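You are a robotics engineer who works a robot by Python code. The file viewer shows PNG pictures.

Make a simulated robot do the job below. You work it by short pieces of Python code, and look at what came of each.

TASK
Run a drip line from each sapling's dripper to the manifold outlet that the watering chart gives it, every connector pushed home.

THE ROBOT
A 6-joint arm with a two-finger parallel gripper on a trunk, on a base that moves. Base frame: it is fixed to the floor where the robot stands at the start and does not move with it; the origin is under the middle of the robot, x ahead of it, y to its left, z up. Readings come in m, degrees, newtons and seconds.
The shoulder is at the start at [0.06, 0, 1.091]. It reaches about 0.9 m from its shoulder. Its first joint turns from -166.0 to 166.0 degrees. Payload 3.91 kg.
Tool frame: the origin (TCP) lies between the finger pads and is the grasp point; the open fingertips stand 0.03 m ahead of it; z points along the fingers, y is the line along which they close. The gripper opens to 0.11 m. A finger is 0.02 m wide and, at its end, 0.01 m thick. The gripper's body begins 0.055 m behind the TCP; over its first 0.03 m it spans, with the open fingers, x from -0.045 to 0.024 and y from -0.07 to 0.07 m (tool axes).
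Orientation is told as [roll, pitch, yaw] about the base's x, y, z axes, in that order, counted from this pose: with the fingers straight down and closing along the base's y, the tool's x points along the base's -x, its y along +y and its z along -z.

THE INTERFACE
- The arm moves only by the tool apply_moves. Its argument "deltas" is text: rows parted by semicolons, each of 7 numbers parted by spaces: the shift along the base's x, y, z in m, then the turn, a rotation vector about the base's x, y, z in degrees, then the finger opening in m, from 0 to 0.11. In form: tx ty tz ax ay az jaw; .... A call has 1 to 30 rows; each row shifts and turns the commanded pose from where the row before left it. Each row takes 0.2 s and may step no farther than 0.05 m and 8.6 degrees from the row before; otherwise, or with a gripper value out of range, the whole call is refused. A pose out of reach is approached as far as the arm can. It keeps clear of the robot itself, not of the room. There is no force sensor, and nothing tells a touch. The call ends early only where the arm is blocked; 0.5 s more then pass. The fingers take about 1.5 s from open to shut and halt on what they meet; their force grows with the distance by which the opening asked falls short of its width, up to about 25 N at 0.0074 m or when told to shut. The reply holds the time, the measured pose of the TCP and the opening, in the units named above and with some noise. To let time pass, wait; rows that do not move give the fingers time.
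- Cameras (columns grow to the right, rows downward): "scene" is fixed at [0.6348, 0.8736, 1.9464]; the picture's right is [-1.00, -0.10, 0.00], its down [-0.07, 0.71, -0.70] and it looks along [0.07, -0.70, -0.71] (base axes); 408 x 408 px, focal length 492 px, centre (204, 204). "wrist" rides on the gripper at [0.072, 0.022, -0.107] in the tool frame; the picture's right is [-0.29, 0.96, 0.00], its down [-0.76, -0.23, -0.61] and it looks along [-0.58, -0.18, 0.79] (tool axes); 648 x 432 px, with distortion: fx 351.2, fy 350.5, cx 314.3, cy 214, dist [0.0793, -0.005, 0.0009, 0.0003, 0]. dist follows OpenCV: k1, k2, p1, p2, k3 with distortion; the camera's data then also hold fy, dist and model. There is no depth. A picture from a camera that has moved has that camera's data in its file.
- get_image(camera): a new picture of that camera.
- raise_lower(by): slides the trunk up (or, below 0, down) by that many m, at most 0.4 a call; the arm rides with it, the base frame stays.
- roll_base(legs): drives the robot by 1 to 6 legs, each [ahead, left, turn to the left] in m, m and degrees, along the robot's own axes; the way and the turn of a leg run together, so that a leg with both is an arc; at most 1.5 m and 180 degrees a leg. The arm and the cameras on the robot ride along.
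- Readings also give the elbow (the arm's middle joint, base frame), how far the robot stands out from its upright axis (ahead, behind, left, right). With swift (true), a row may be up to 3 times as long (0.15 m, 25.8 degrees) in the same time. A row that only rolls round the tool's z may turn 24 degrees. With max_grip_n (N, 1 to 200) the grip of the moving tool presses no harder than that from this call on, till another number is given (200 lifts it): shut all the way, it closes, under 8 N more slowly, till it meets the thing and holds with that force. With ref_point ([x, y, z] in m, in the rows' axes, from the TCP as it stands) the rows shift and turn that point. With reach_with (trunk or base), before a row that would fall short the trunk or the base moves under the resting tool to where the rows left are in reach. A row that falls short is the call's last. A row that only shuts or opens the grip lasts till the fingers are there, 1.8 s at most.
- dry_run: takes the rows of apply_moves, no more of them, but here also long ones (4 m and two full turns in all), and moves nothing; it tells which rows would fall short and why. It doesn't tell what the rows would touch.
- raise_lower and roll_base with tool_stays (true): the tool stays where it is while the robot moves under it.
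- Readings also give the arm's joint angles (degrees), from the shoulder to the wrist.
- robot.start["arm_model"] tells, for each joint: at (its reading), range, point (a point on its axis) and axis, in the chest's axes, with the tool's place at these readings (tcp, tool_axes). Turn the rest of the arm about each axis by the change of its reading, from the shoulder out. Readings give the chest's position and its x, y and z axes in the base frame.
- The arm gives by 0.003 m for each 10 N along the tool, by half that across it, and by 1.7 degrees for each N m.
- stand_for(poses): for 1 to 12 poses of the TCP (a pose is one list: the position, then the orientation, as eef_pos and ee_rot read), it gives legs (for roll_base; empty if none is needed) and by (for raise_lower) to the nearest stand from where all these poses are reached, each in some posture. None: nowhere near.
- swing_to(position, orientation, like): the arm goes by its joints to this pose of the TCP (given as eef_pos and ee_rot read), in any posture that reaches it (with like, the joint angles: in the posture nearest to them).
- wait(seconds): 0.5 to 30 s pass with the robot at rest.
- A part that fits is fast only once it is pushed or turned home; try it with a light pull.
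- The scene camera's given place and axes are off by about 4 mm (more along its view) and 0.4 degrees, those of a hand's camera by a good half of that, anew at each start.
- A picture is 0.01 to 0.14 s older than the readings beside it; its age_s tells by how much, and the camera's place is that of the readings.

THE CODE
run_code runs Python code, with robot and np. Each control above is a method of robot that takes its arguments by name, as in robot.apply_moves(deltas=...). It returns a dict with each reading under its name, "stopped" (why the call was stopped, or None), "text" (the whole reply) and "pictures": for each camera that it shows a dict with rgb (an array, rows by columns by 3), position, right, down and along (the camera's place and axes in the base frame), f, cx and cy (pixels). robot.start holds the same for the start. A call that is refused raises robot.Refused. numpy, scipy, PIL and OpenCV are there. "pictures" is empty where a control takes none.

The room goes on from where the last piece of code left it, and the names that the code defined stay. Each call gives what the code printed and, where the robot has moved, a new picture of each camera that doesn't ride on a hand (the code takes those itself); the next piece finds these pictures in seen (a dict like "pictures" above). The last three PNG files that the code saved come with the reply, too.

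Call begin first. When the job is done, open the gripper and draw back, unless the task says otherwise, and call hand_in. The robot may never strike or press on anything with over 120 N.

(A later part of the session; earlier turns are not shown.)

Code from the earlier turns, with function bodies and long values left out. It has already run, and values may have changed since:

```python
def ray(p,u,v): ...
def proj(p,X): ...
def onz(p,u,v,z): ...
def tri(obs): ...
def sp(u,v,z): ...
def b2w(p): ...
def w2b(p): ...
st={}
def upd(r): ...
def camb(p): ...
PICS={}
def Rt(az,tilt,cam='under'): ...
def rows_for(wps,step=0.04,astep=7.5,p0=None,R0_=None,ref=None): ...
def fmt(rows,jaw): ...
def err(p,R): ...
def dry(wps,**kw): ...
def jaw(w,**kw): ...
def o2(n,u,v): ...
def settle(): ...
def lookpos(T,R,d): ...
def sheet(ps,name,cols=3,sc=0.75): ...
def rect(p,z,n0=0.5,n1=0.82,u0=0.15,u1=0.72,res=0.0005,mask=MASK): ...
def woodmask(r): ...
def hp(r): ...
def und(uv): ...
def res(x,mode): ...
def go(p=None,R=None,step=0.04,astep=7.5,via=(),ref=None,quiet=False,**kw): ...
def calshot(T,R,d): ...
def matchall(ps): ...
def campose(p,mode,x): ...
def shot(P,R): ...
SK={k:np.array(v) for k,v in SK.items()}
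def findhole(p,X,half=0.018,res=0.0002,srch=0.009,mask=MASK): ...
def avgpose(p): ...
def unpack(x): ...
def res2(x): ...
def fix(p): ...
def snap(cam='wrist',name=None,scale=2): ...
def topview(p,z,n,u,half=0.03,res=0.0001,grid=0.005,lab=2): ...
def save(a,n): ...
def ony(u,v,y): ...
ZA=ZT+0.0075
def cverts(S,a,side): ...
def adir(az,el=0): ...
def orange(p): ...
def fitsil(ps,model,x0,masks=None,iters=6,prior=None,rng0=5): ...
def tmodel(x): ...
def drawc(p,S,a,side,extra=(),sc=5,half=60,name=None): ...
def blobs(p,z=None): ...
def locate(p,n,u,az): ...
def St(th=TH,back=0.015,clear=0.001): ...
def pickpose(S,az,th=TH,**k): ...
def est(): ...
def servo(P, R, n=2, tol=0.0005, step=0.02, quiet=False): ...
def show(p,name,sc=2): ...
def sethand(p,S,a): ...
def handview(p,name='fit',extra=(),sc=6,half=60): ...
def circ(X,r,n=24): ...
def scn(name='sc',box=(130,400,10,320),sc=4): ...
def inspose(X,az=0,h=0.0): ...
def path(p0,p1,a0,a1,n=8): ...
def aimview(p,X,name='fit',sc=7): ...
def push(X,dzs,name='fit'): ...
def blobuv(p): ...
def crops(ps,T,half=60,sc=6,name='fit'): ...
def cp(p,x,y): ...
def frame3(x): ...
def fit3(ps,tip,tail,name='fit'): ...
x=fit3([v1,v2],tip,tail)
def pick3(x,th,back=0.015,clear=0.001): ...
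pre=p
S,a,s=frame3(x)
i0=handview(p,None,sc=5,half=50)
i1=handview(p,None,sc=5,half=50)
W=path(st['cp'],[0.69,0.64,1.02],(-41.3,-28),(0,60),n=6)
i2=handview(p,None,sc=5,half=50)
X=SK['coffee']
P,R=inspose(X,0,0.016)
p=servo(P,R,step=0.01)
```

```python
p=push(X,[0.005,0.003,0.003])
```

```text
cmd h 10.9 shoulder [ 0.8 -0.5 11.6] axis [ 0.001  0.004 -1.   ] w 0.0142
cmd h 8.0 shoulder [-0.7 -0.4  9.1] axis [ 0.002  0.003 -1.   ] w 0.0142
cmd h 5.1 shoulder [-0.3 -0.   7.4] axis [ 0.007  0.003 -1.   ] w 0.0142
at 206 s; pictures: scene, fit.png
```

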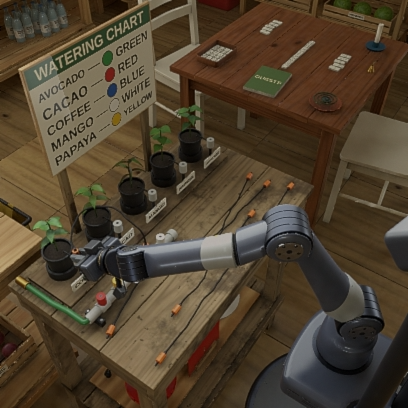

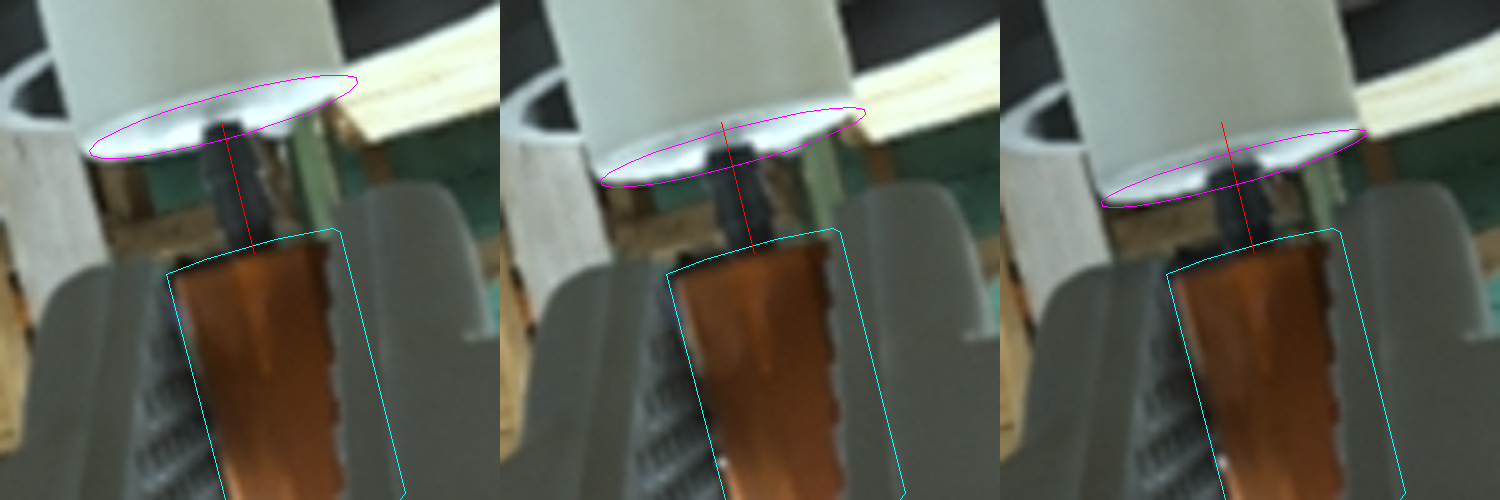

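```python
p=push(X,[0.003,0.003,0.002])
```

```text
cmd h 2.1 shoulder [-0.3  0.5  5.2] axis [ 0.008  0.003 -1.   ] w 0.0142
cmd h -0.7 shoulder [-0.8 -0.3  4.5] axis [ 0.013  0.002 -1.   ] w 0.0142
SHORT; resync time_s: 208.3
eef_pos: [0.9999, 0.1419, 0.9833]
ee_rot: [0.3, -60.9, -29.7]
width: 0.0142
joint angles: [-35.0, 40.3, 0.0, 62.9, -58.2, 35.9, 71.4]
elbow: [0.5242, 0.199, 1.1904]
joints allow a turn about the tool's z of: [100.0, -240.0]
trunk travel left (down, up): [-0.331, 0.259]
robot x, y, heading: [0.2589, 0.2061, -29.7]
stands out: [0.707, 0.296, 0.363, 0.296]
chest position: [0.2614, 0.2079, 0.8937]
chest axes: [[0.8702, -0.4927, -0.0003], [0.4927, 0.8702, -0.0007], [0.0006, 0.0005, 1.0]]
cmd h 5.2 shoulder [-0.1 -0.3  4.3] axis [ 0.015  0.003 -1.   ] w 0.0142
at 209 s; pictures: scene, fit.png
```

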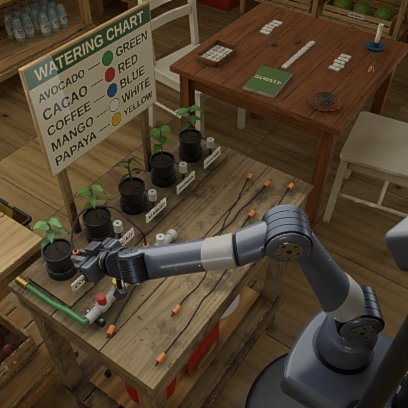

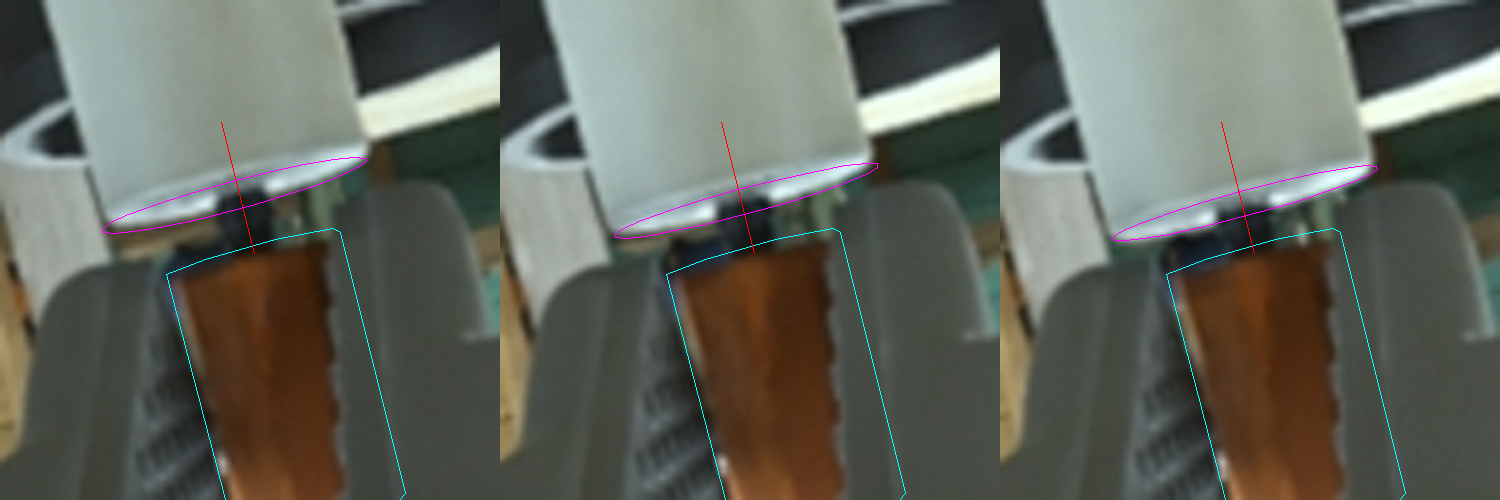

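```python
st['cp']=PICS['h']['cp']-[0,0,0.019];st['cR']=PICS['h']['cR'].copy()
SHORT=[0.008]
def go(p=None,R=None,step=0.04,astep=7.5,via=(),ref=None,quiet=False,tol=0.009,**kw):
    p=st['cp'].copy() if p is None else np.array(p,float); R=st['cR'].copy() if R is None else R
    rows=rows_for(list(via)+[(p,R)],step,astep,ref=ref,p0=st['cp'],R0_=st['cR'])
    for i in range(0,len(rows),30):
        r=upd(robot.apply_moves(deltas=fmt(rows[i:i+30],st['jaw']),**kw))
        if r['stopped']:
            print('STOPPED',r['stopped']); break
    e=err(p,R)
    short=np.linalg.norm(e[0])>tol or np.linalg.norm(e[1])>4
    if r['stopped'] or short:
        print('SHORT; resync',r['text']); st['cp']=st['p'].copy();st['cR']=st['R'].copy();st.pop('off',None)
    else: st['cp']=p.copy();st['cR']=R.copy()
    if not quiet or r['stopped']: print('at',st['p'],'cmd-meas',(e[0]*1000).round(1),e[1].round(1),'w',st['w'],'q',st['q'])
    return not (r['stopped'] or short)
def push(X,dzs,name='fit',stop=None):
    ims=[]
    for dz in dzs:
        ok=go(st['cp']+[0,0,-dz],step=0.003,quiet=True,tol=0.02);p=est()
        if not ok: break
        sh=(p['ep']+p['eR']@st['hS']-X)*1e3;ch=(st['cp']-st['off'][0]+p['eR']@st['hS']-X)[2]*1e3
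        print('cmd h %.1f'%ch,'shoulder',sh.round(1),'axis',(p['eR']@st['ha']).round(3),'w',st['w'])
        ims.append(handview(p,None,extra=[circ(X,0.012)],sc=5,half=50))
        if stop is not None and (sh[2]<stop or sh[2]-ch>11): break
    if ims: save(np.hstack(ims[-3:]),name)
    return p
p=push(X,[0.0015,0.0015],stop=2.5)
```

```text
cmd h -4.1 shoulder [-0.1  0.1  3.4] axis [ 0.018  0.005 -1.   ] w 0.0142
cmd h -5.7 shoulder [-0.5  0.8  1.8] axis [ 0.016  0.005 -1.   ] w 0.0142
at 210 s; pictures: scene, fit.png
```

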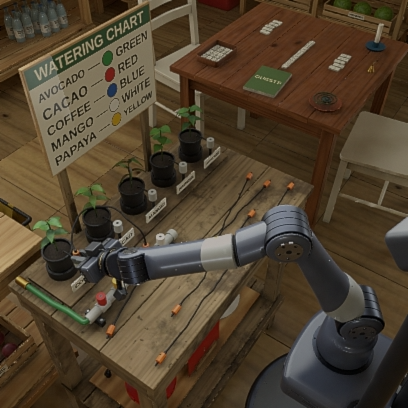

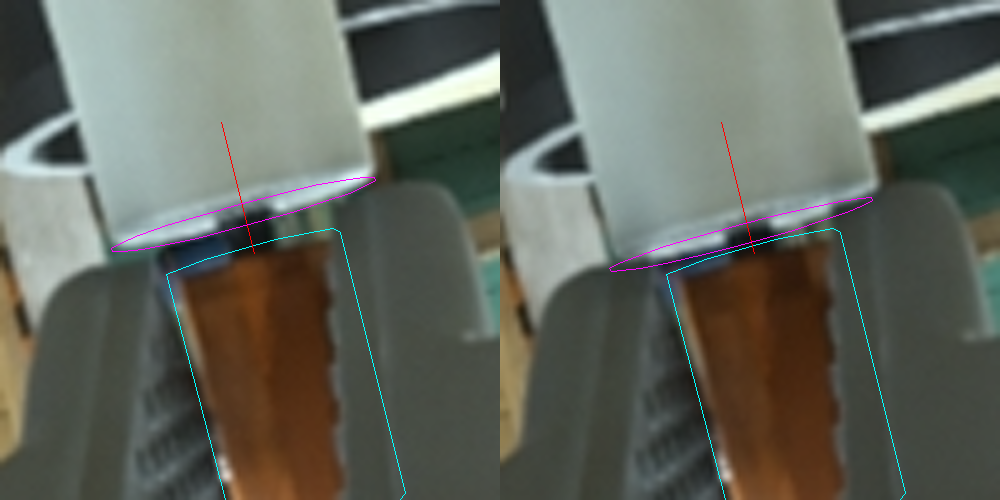

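```python
p=push(X,[-0.0075],name='f0')
jaw(0.021);p=est();i0=handview(p,None,extra=[circ(X,0.012)],sc=5,half=50)
go(st['cp']+[0,0,0.0045],step=0.003);p=est();i1=handview(p,None,extra=[circ(X,0.012)],sc=5,half=50)
print((p['ep']+p['eR']@st['hS']-X)*1e3)
save(np.hstack([i0,i1]),'fit')
```

```text
cmd h 1.5 shoulder [-0.   0.1  2.4] axis [ 0.002  0.002 -1.   ] w 0.0142
jaw 0.0213 None
at [0.8022 0.6137 0.9858] cmd-meas [ 3.5  0.7 -1.4] [-0.8  0.3  0.4] w 0.0213 q [-34.9, 40.1, 0.0, 62.0, -55.8, 36.7, 68.9]
[-0.1622  0.1537  6.9149]
at 214 s; pictures: scene, f0.png, fit.png
```

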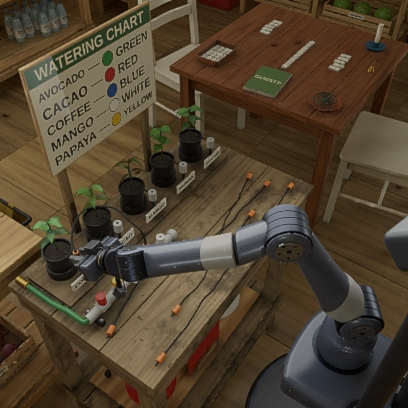

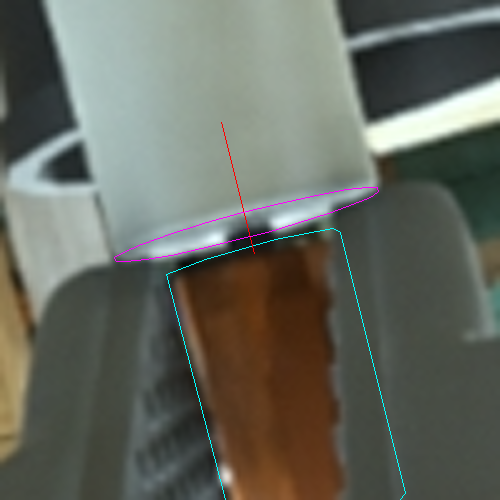

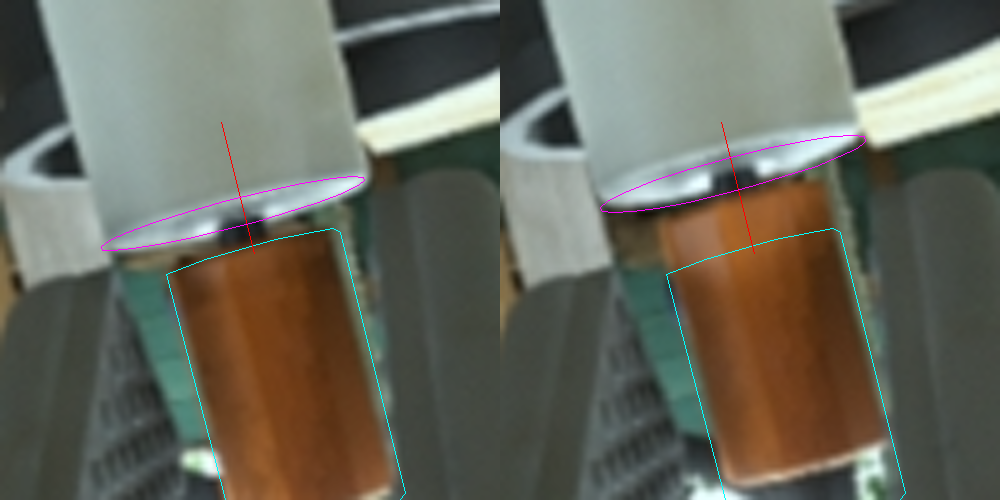

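```python
st['hS']=st['hS']+st['ha']*0.0046
jaw(0.0)
p=push(X,[0.003,0.003,0.002,0.0015,0.0015],stop=0.3)
```

```text
jaw 0.0141 None
cmd h -1.4 shoulder [-0.   0.2  2.4] axis [ 0.009  0.    -1.   ] w 0.0141
cmd h -4.4 shoulder [-0.1  0.4  1.6] axis [ 0.013  0.    -1.   ] w 0.0141
cmd h -6.3 shoulder [0.3 1.  0.4] axis [ 0.015  0.003 -1.   ] w 0.0141
cmd h -7.7 shoulder [-0.1  1.4  0.5] axis [ 0.018  0.004 -1.   ] w 0.0141
cmd h -9.1 shoulder [-0.3  0.8  0.1] axis [ 0.023  0.006 -1.   ] w 0.0141
at 220 s; pictures: scene, fit.png
```

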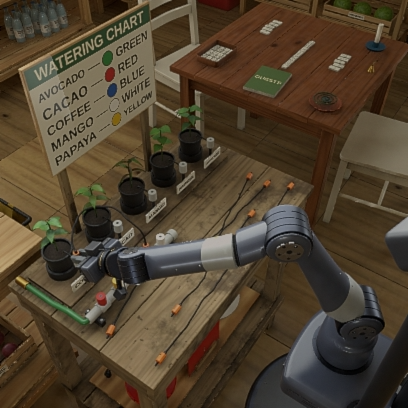

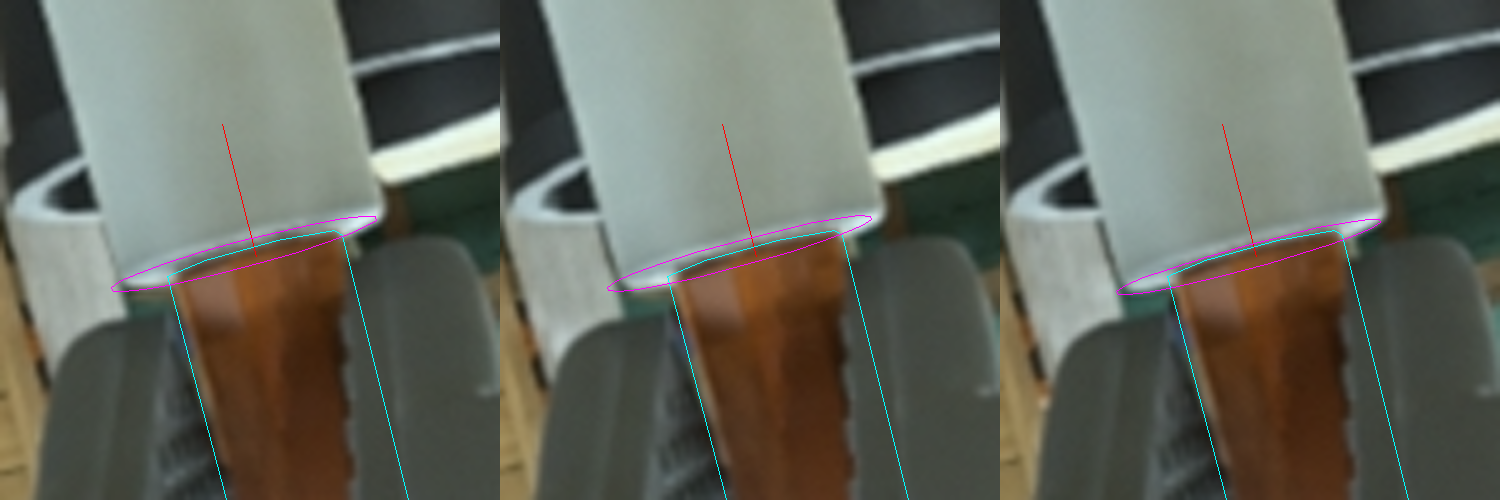

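```python
p=push(X,[-0.008,-0.0025,0.0035])
jaw(0.035)
go(st['cp']+[-0.04,0.0,0.008],step=0.015);p=est();show(p,'h')
go(st['cp']+[-0.13,0.0,0.03],step=0.03);scn();
```

```text
cmd h -1.5 shoulder [-0.4  1.3  0.2] axis [ 0.006  0.001 -1.   ] w 0.0141
cmd h 0.8 shoulder [-0.1  0.9  0.4] axis [-0.001  0.002 -1.   ] w 0.0141
cmd h -2.5 shoulder [-0.7  1.   0.6] axis [ 0.006  0.002 -1.   ] w 0.0141
jaw 0.0355 None
at [0.7635 0.6134 0.9917] cmd-meas [ 2.2  1.  -3.3] [-0.8  0.7  0.4] w 0.0355 q [-37.6, 35.1, 0.0, 69.7, -60.4, 37.5, 75.2]
at [0.634  0.614  1.0199] cmd-meas [ 1.6  0.4 -1.5] [-0.7  0.7  0.5] w 0.0355 q [-48.7, 19.6, 0.0, 86.8, -64.5, 46.3, 84.7]
at 228 s; pictures: scene, fit.png, h.png, sc.png
```

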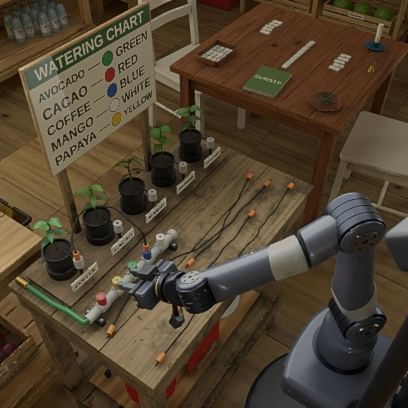

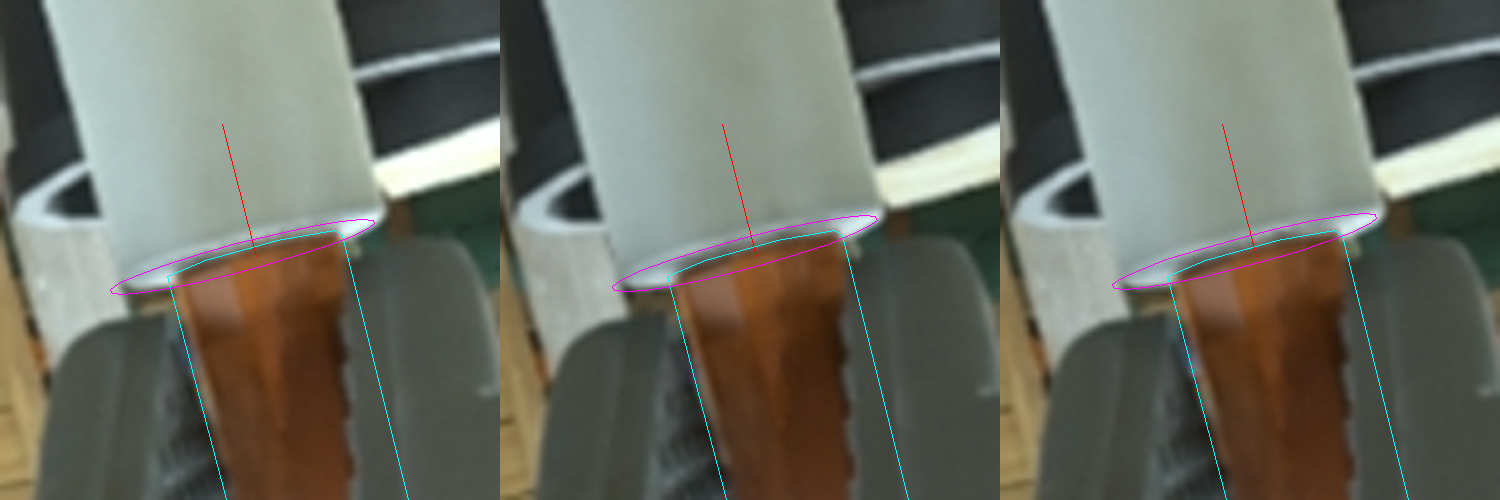

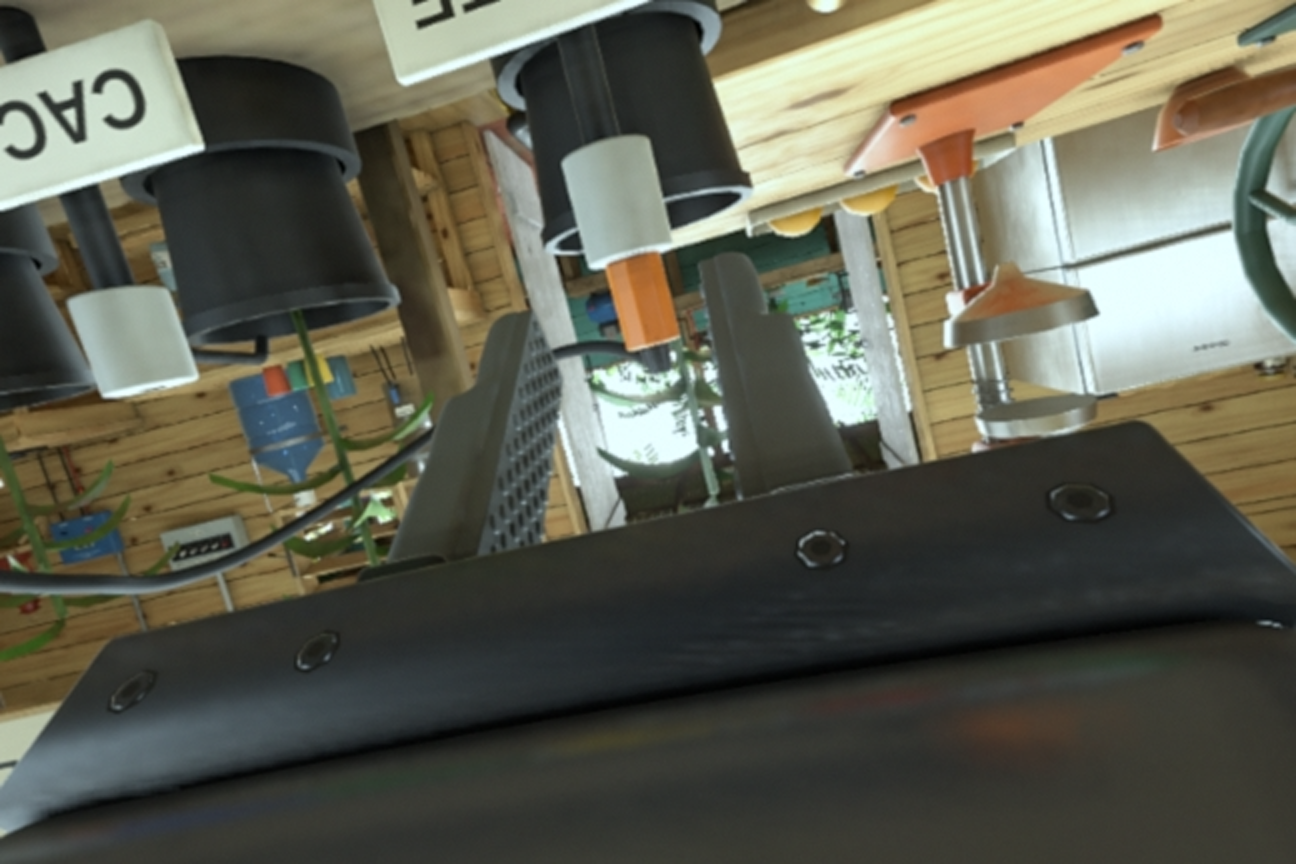

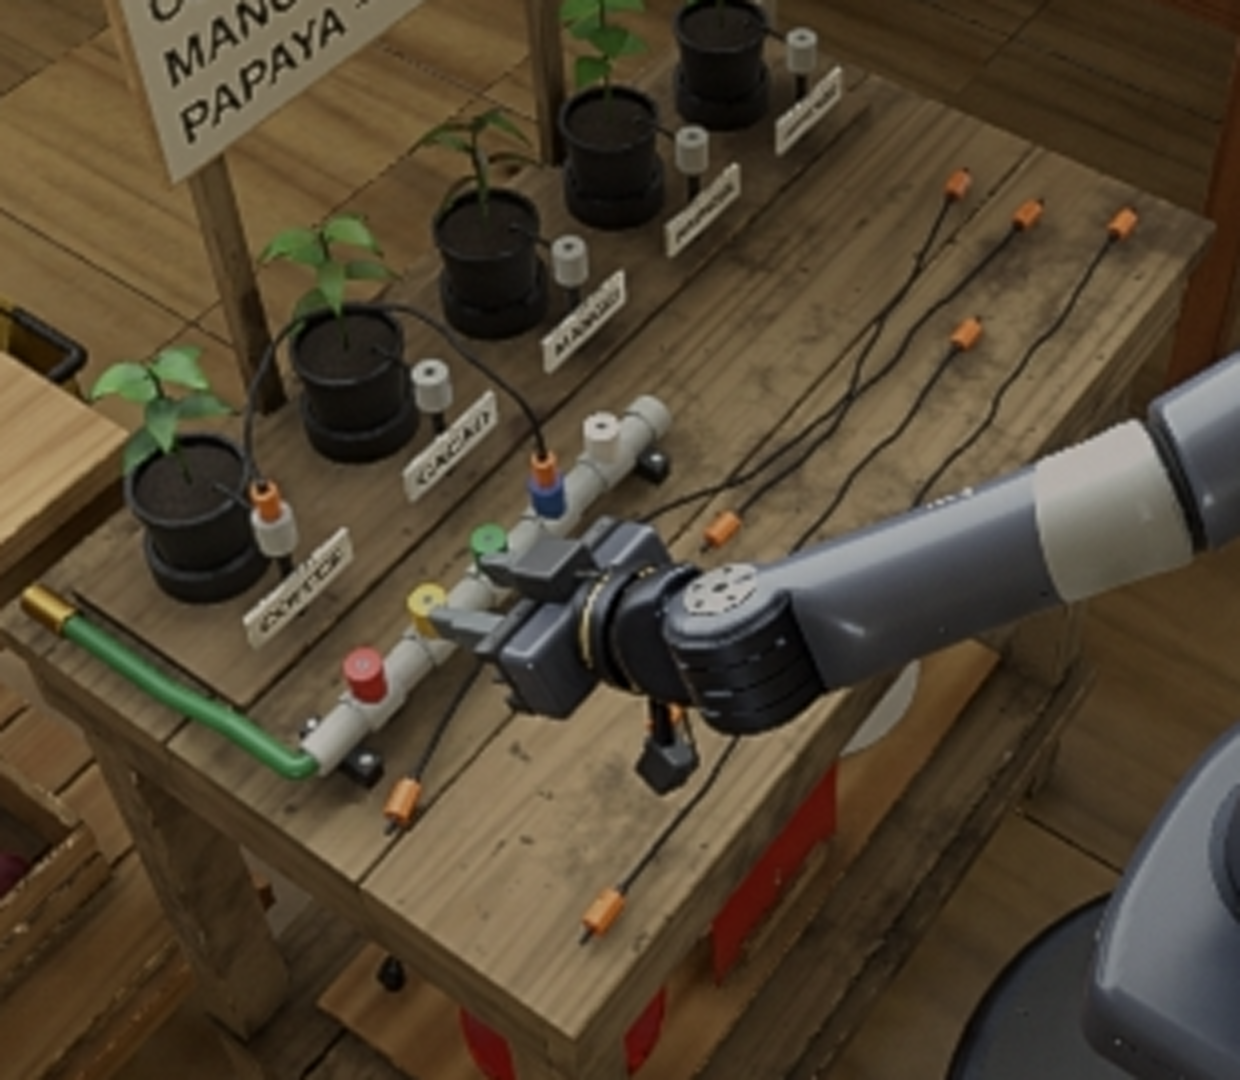

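```python
def backfor(th): return 0.02*np.cos(np.radians(th))+0.002
def norm_az(az):  # 'top' pick as the equivalent 'under' azimuth
    return (az-180+180)%360-180
def hover(n,u,az,th=45,h=0.06):
    S=np.array([n,u,ZA])+0.012*adir(az)
    P,R=pickpose(S,az,th,back=backfor(th));p=servo(P+[0,0,h],R,n=0,step=0.03)
    S,az=locate(p,n,u,az)
    P,R=pickpose(S,az,th,back=backfor(th));p=servo(P+[0,0,0.02],R,n=1)
    S,az=locate(p,*(S-0.012*adir(az))[:2],az);show(p,'h');return S,az
def grab(S,az,th=45):
    P,R=pickpose(S,az,th,back=backfor(th));p=servo(P,R,n=1,step=0.01)
    S2,az2=locate(p,*(S-0.012*adir(az))[:2],az)
    if np.linalg.norm(S2-S)>0.0025 or abs(az2-az)>4: print('MOVED');show(p,'h');return False
    sethand(p,S2,adir(az2));print('want',St(th,backfor(th)));st['hS'][1]=0.0002
    jaw(0.0);p=est();i0=handview(p,None,sc=5,half=50)
    go(st['cp']+[0,0,0.03],step=0.01,quiet=True);p=est();i1=handview(p,None,sc=5,half=50);save(np.hstack([i0,i1]),'fit');return True
W=path(st['cp'],[0.58,0.52,1.0],(0,60),(-90,-45),n=6)
go(*W[-1],via=W[:-1])
cS,cA=hover(0.585,0.535,90);scn();
```

```text
at [0.5762 0.5178 0.9996] cmd-meas [3.8 2.2 0.4] [ 0.5 -0.9  1.1] w 0.0355 q [-9.7, 16.6, 0.0, 86.0, 46.0, 74.5, 89.0]
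servo 0 ep [0.5828 0.5158 0.9292] err mm [2.2 0.9 0.2] [ 0.2 -0.1  0. ] w 0.0355 [-9.0, 22.1, 0.0, 92.2, 49.1, 67.1, 78.1]
conn [0.5757 0.5502 0.8477] az 91.5 62 0.25
servo 1 ep [0.5771 0.52   0.8894] err mm [-0.6 -0.1  0.1] [ 0.1  0.2 -0.1] w 0.0355 [-9.8, 25.2, 0.0, 95.8, 51.6, 63.2, 71.6]
conn [0.5767 0.5491 0.8477] az 91.5 76 0.26
at 237 s; pictures: scene, fit.png, h.png, sc.png
```

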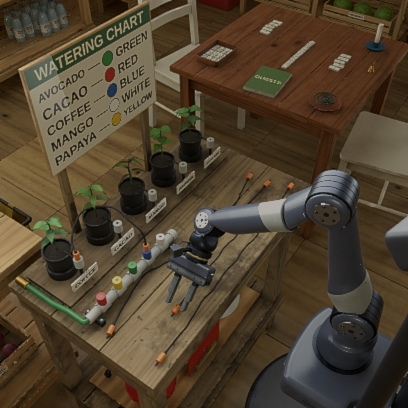

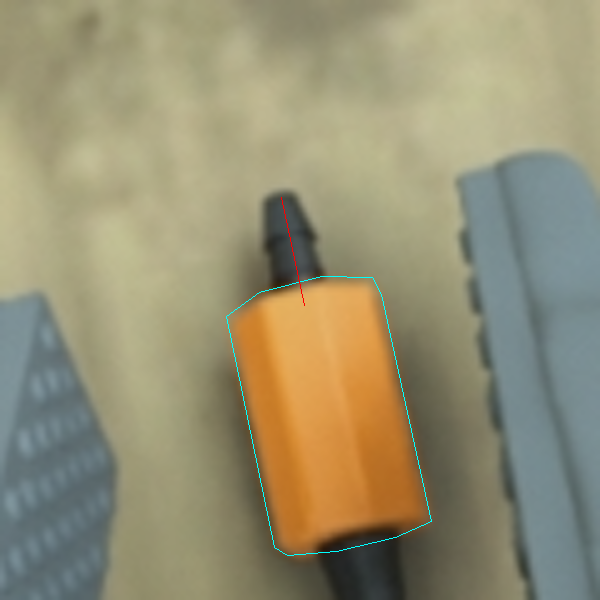

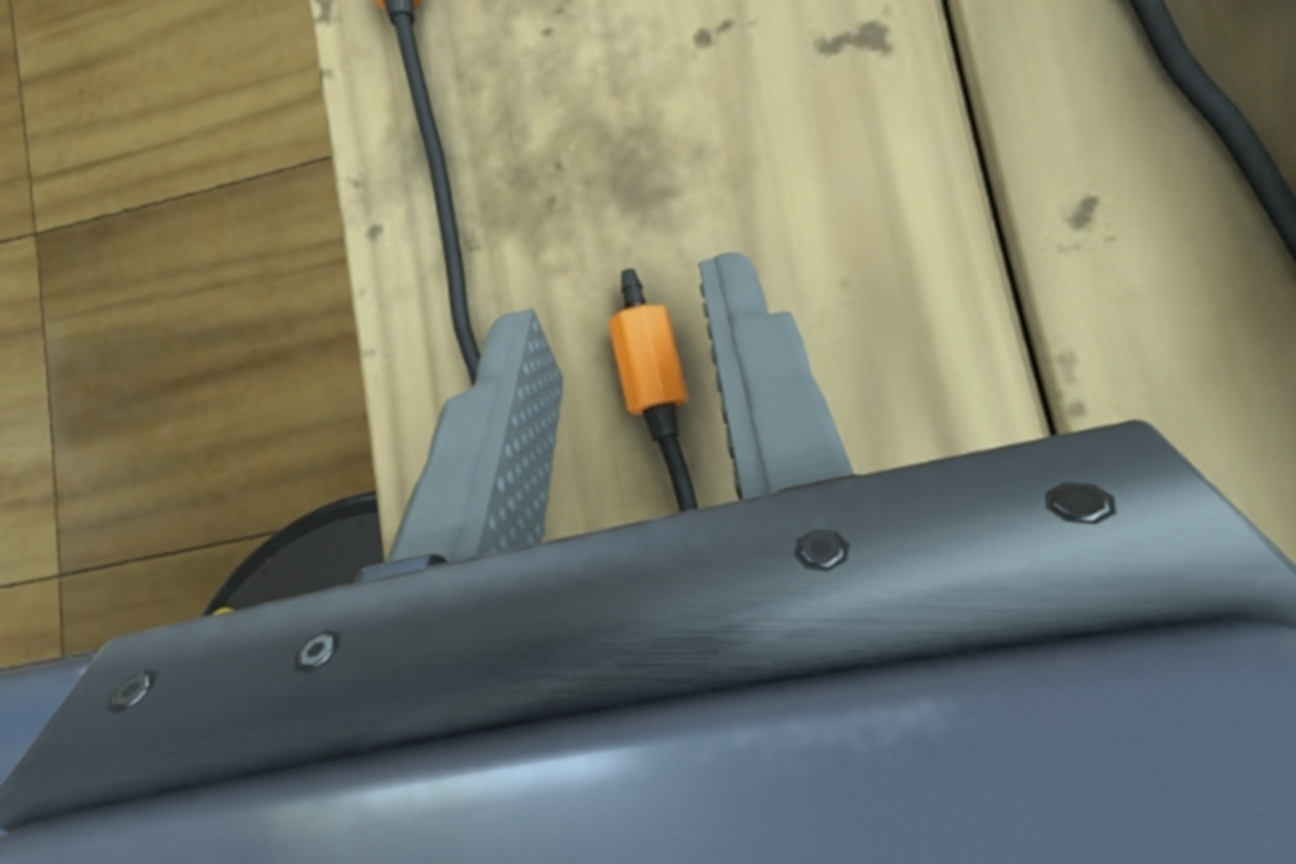

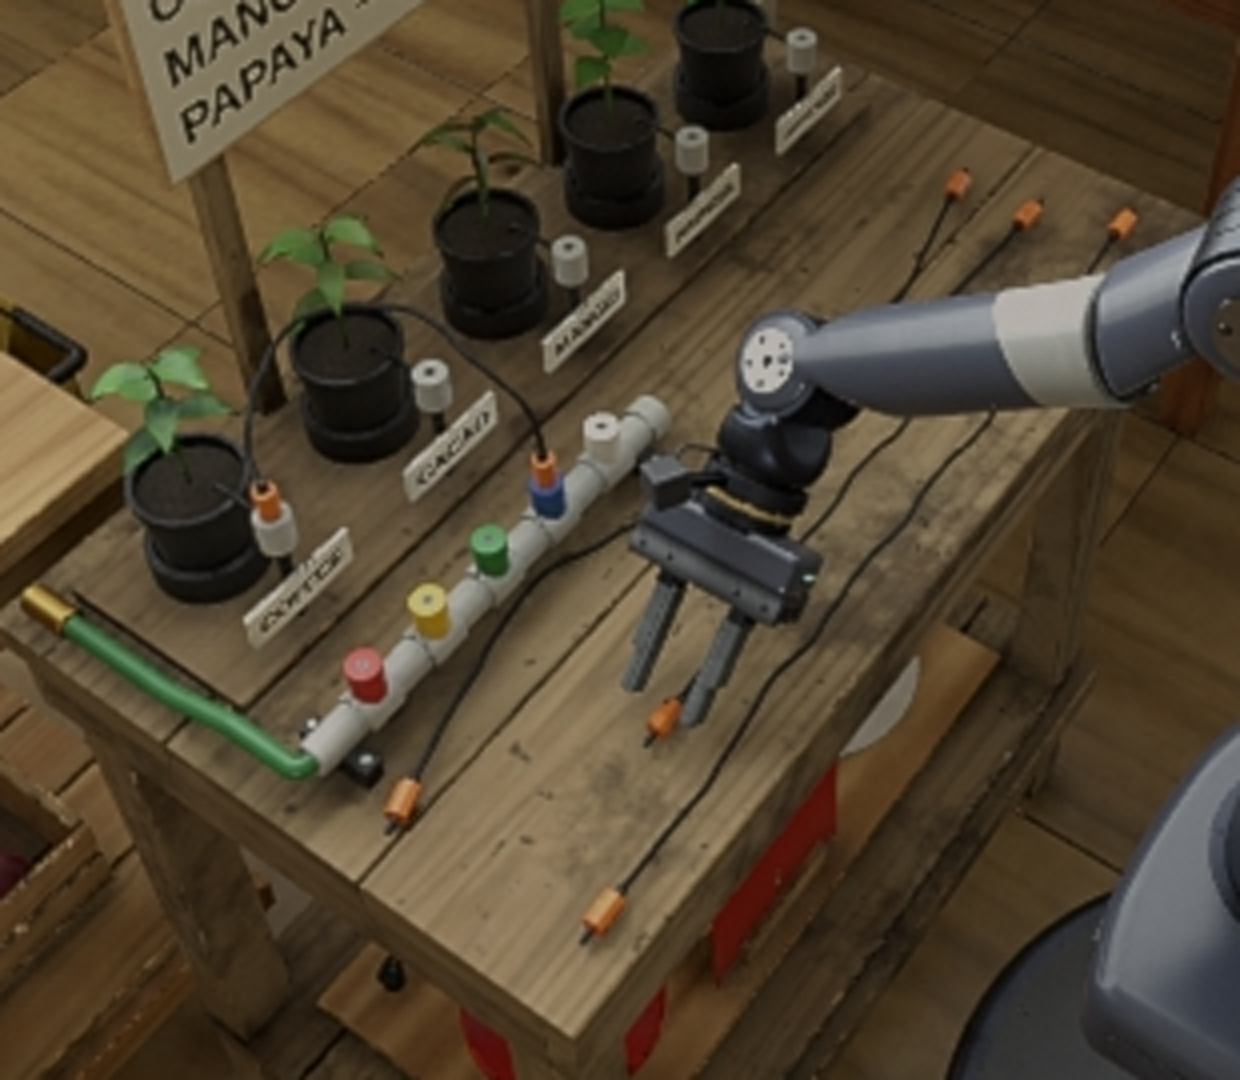

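```python
if grab(cS,cA):
    go([0.59,0.68,0.94],step=0.015)
    W=path(st['cp'],[0.62,0.67,0.97],(norm_az(cA),-45),(0,45),n=6)
    print(dry(W))
    go(*W[-1],via=W[:-1],step=0.02,astep=5);scn()
    p=est();handview(p,'f2',sc=5,half=50)
```

```text
servo 1 ep [0.5785 0.5191 0.8705] err mm [-1.  -0.3 -1.1] [ 0.1  0.1 -0. ] w 0.0355 [-9.6, 27.4, 0.0, 96.8, 52.8, 61.4, 68.7]
conn [0.5765 0.5495 0.8477] az 91.4 81 0.48
hand [ 0.0054 -0.0013  0.0377] th 44.9
want [0.006  0.     0.0368]
jaw 0.0143 None
at [0.5874 0.6772 0.9424] cmd-meas [ 2.6  2.8 -2.4] [ 0.4 -0.5  0.7] w 0.0143 q [-29.1, 29.5, 0.0, 79.3, 48.0, 57.4, 95.2]
every row is in reach
at [0.6159 0.6683 0.9711] cmd-meas [ 4.1  1.7 -1.1] [-0.7  0.2  0.6] w 0.0143 q [-51.7, 27.1, 0.0, 77.4, -44.1, 52.6, 72.8]
at 255 s; pictures: scene, fit.png, sc.png, f2.png
```

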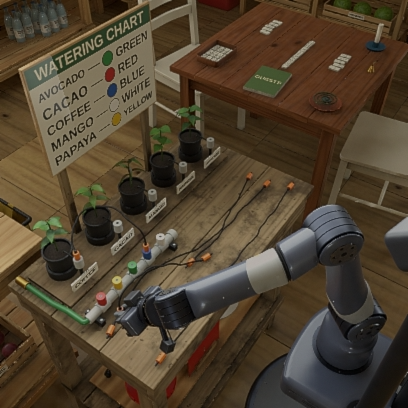

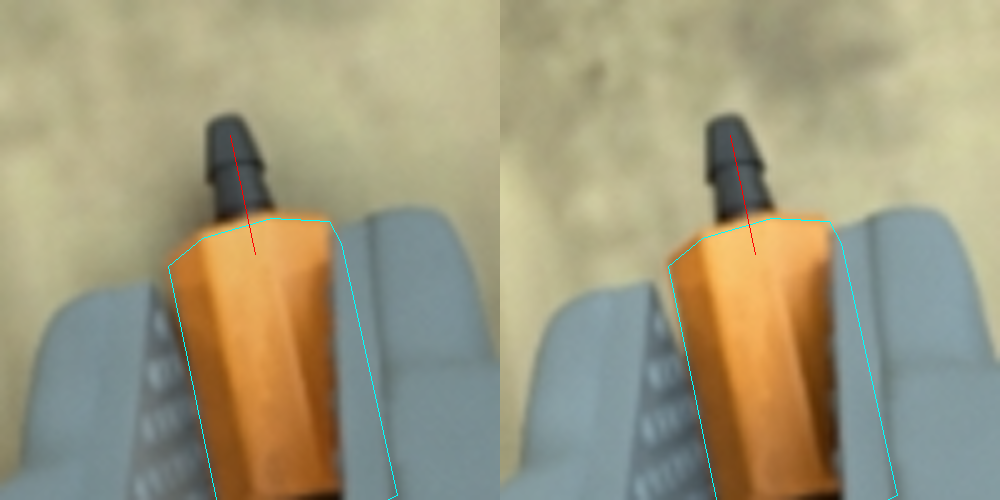

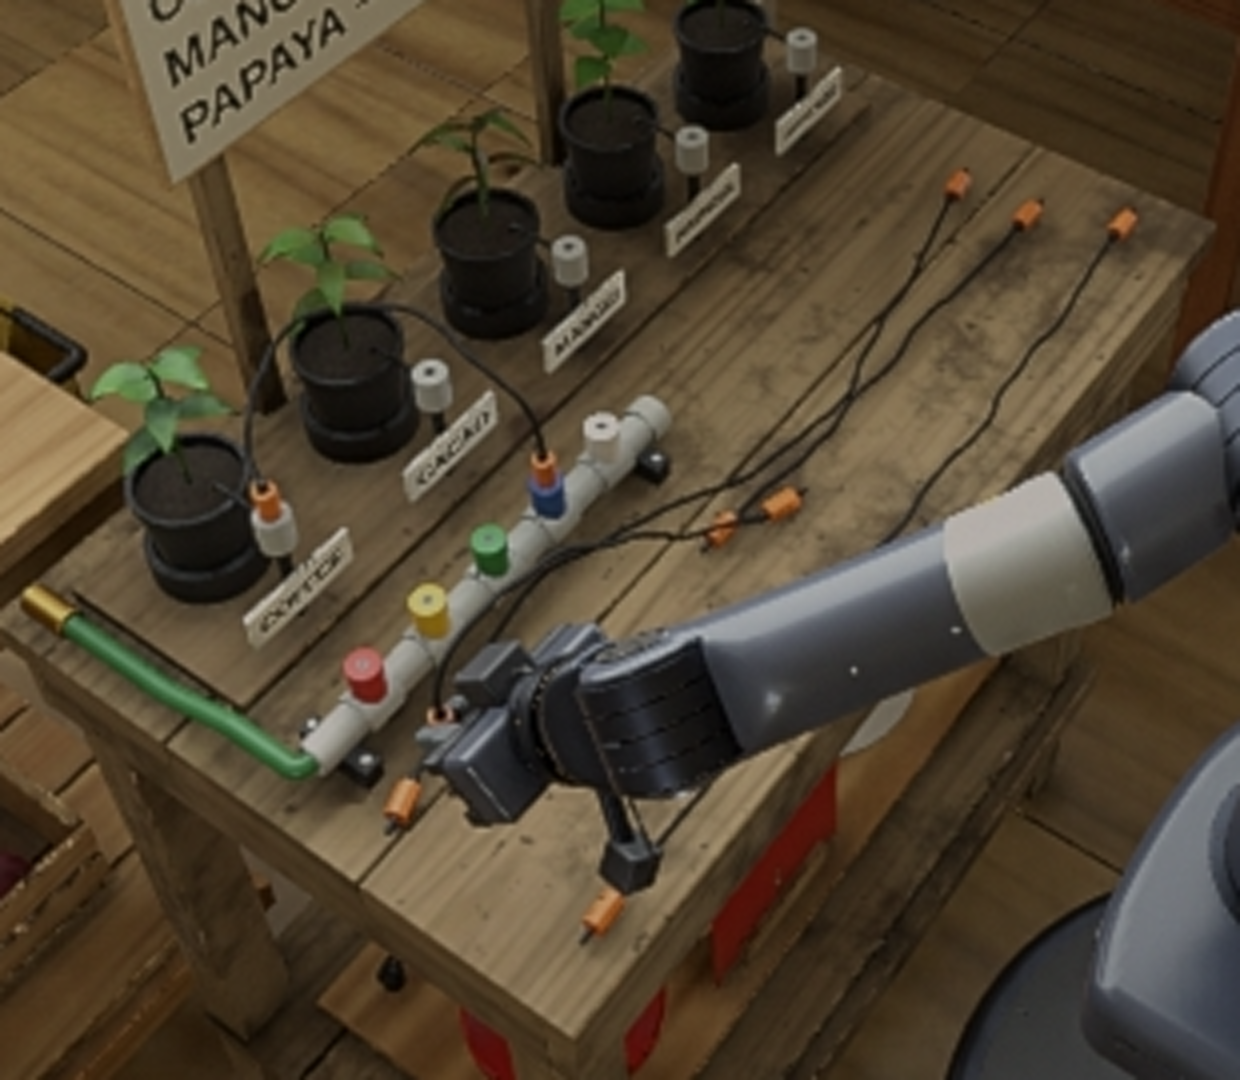

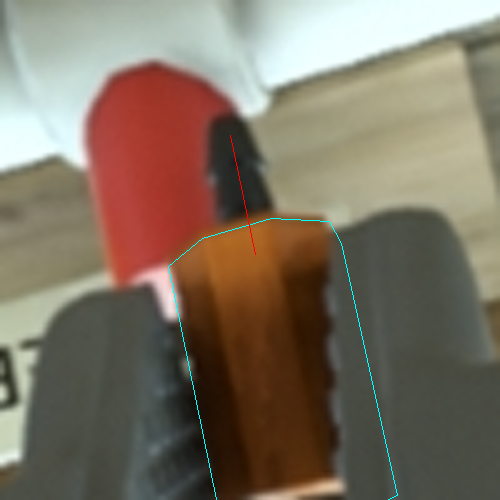

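```python
st['hS']=st['hS']+st['ha']*0.001
def aim(X,az=0,h0=0.04,h=0.017):
    P,R=inspose(X,az,h0);d=dry([(P,R),(P-[0,0,h0+0.01],R)])
    if d!='every row is in reach': print(d);return
    go(P,R,step=0.015,astep=4)
    P,R=inspose(X,az,h);p=servo(P,R,step=0.01)
    aimview(p,X);show(p,'h');scn()
    print('shoulder',((p['ep']+p['eR']@st['hS']-X)*1e3).round(1),p['eR']@st['ha']);return p
X=SK['red'];p=aim(X)
```

```text
at [0.7043 0.64   0.984 ] cmd-meas [ 3.2  3.6 -2.2] [-1.   0.3  0.6] w 0.0143 q [-41.7, 32.8, 0.0, 67.0, -38.0, 49.6, 59.8]
servo 2 ep [0.708  0.6442 0.9581] err mm [-0.5 -0.7  0.7] [-0.1  0.1  0.1] w 0.0143 [-41.8, 34.9, 0.0, 68.0, -39.6, 47.5, 61.4]
shoulder [ 0.6  0.7 16.3] [ 0.0013  0.0013 -1.    ]
at 261 s; pictures: scene, fit.png, h.png, sc.png
```

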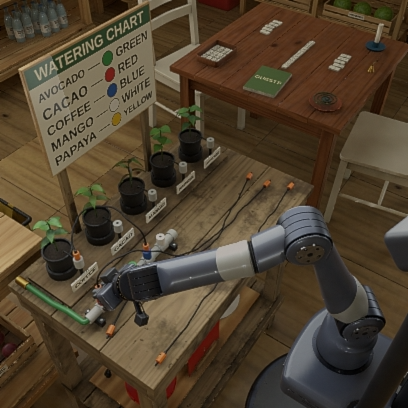

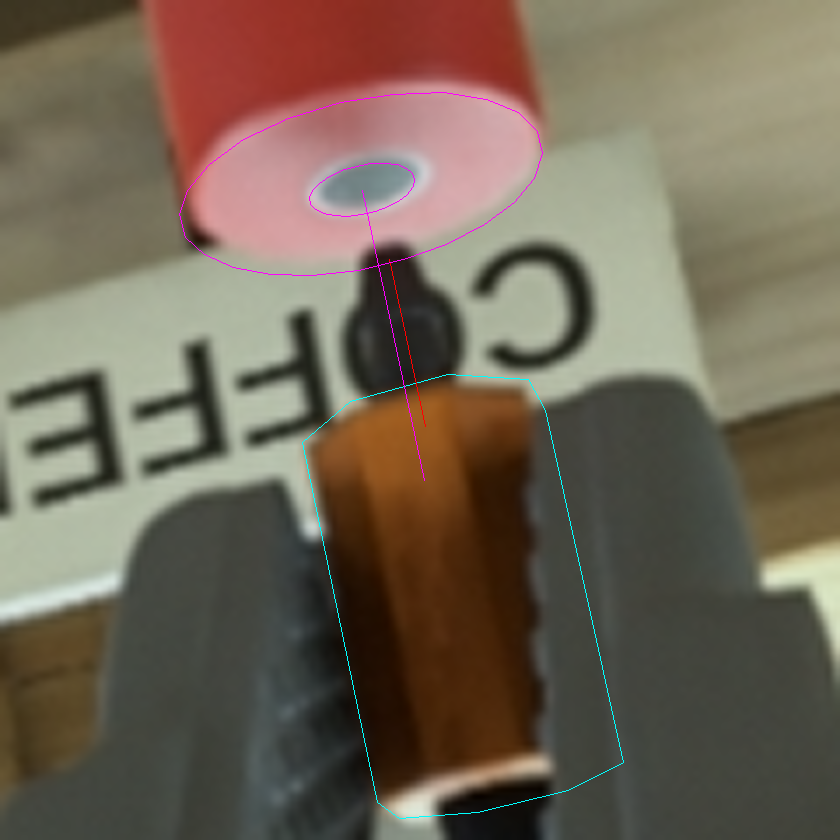

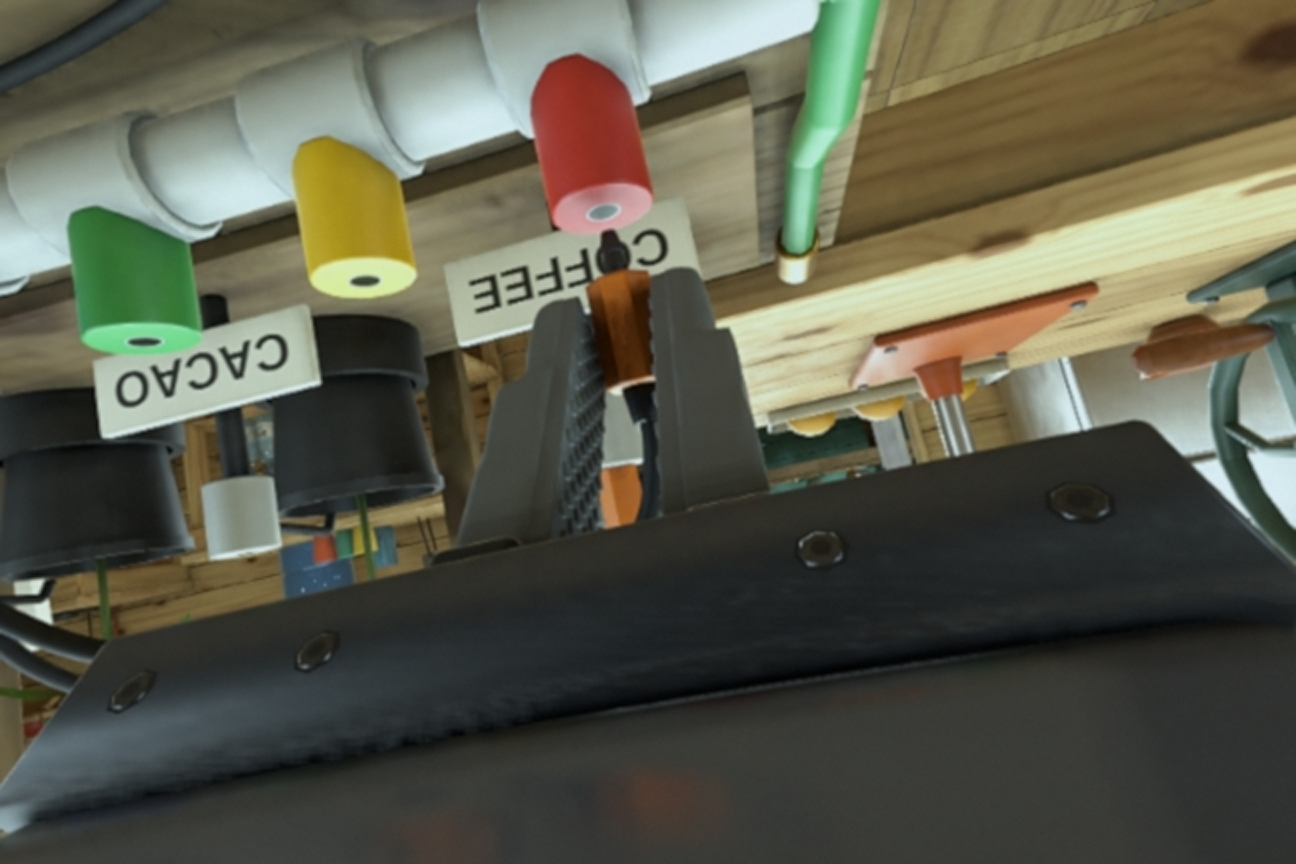

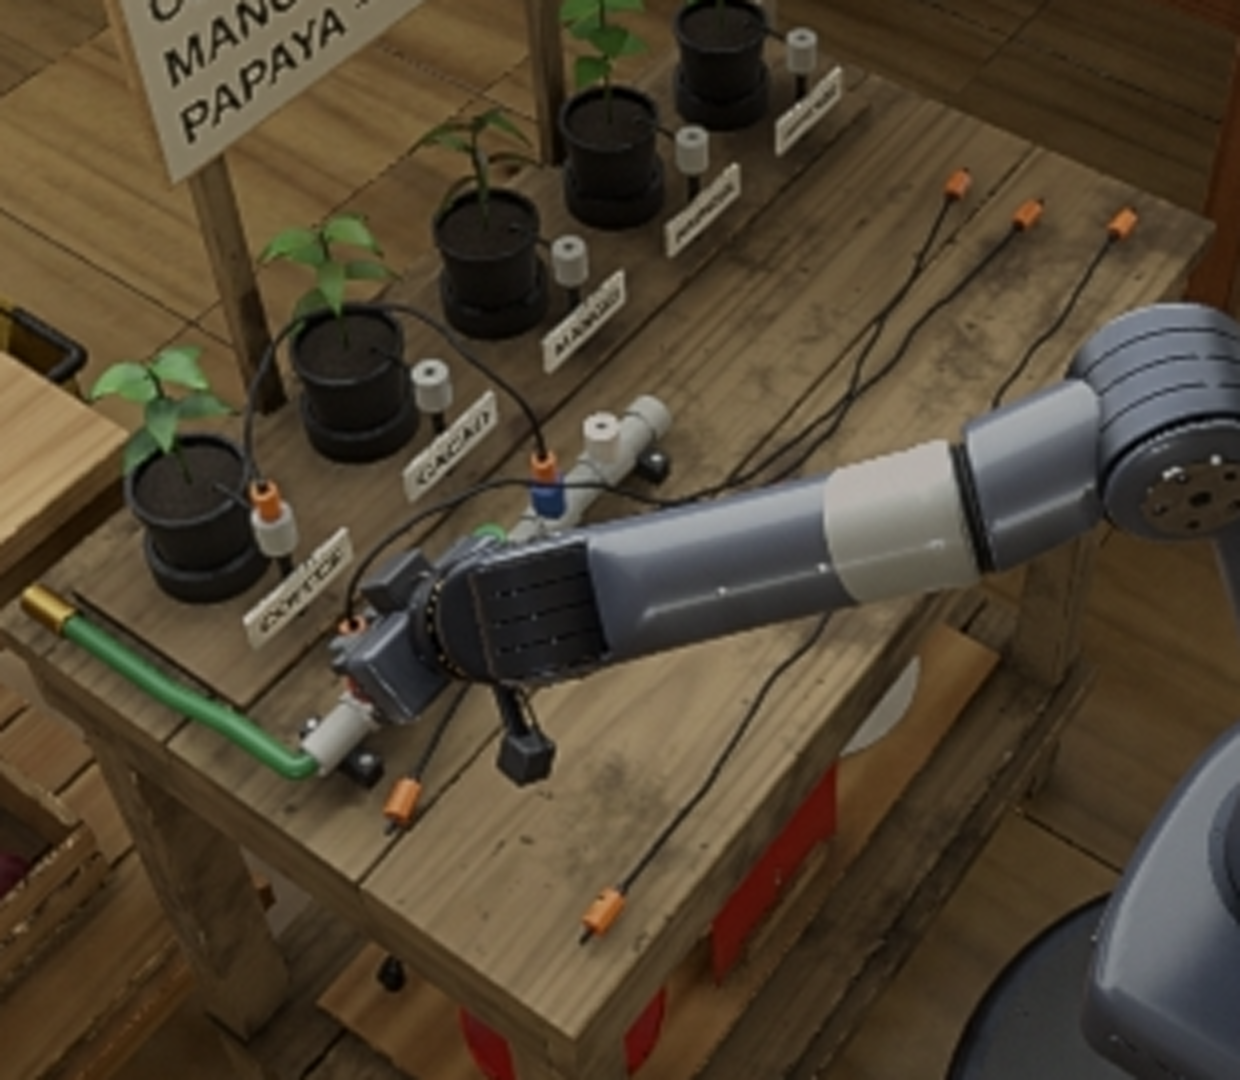

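```python
p=push(X,[0.005,0.003,0.003])
```

```text
cmd h 11.3 shoulder [ 1.3 -0.3 11.6] axis [ 0.     0.001 -1.   ] w 0.0143
cmd h 8.4 shoulder [ 0.9 -0.4  8.4] axis [ 0.004  0.003 -1.   ] w 0.0143
cmd h 5.4 shoulder [0.9 0.7 7.1] axis [ 0.005 -0.    -1.   ] w 0.0143
at 264 s; pictures: scene, fit.png
```

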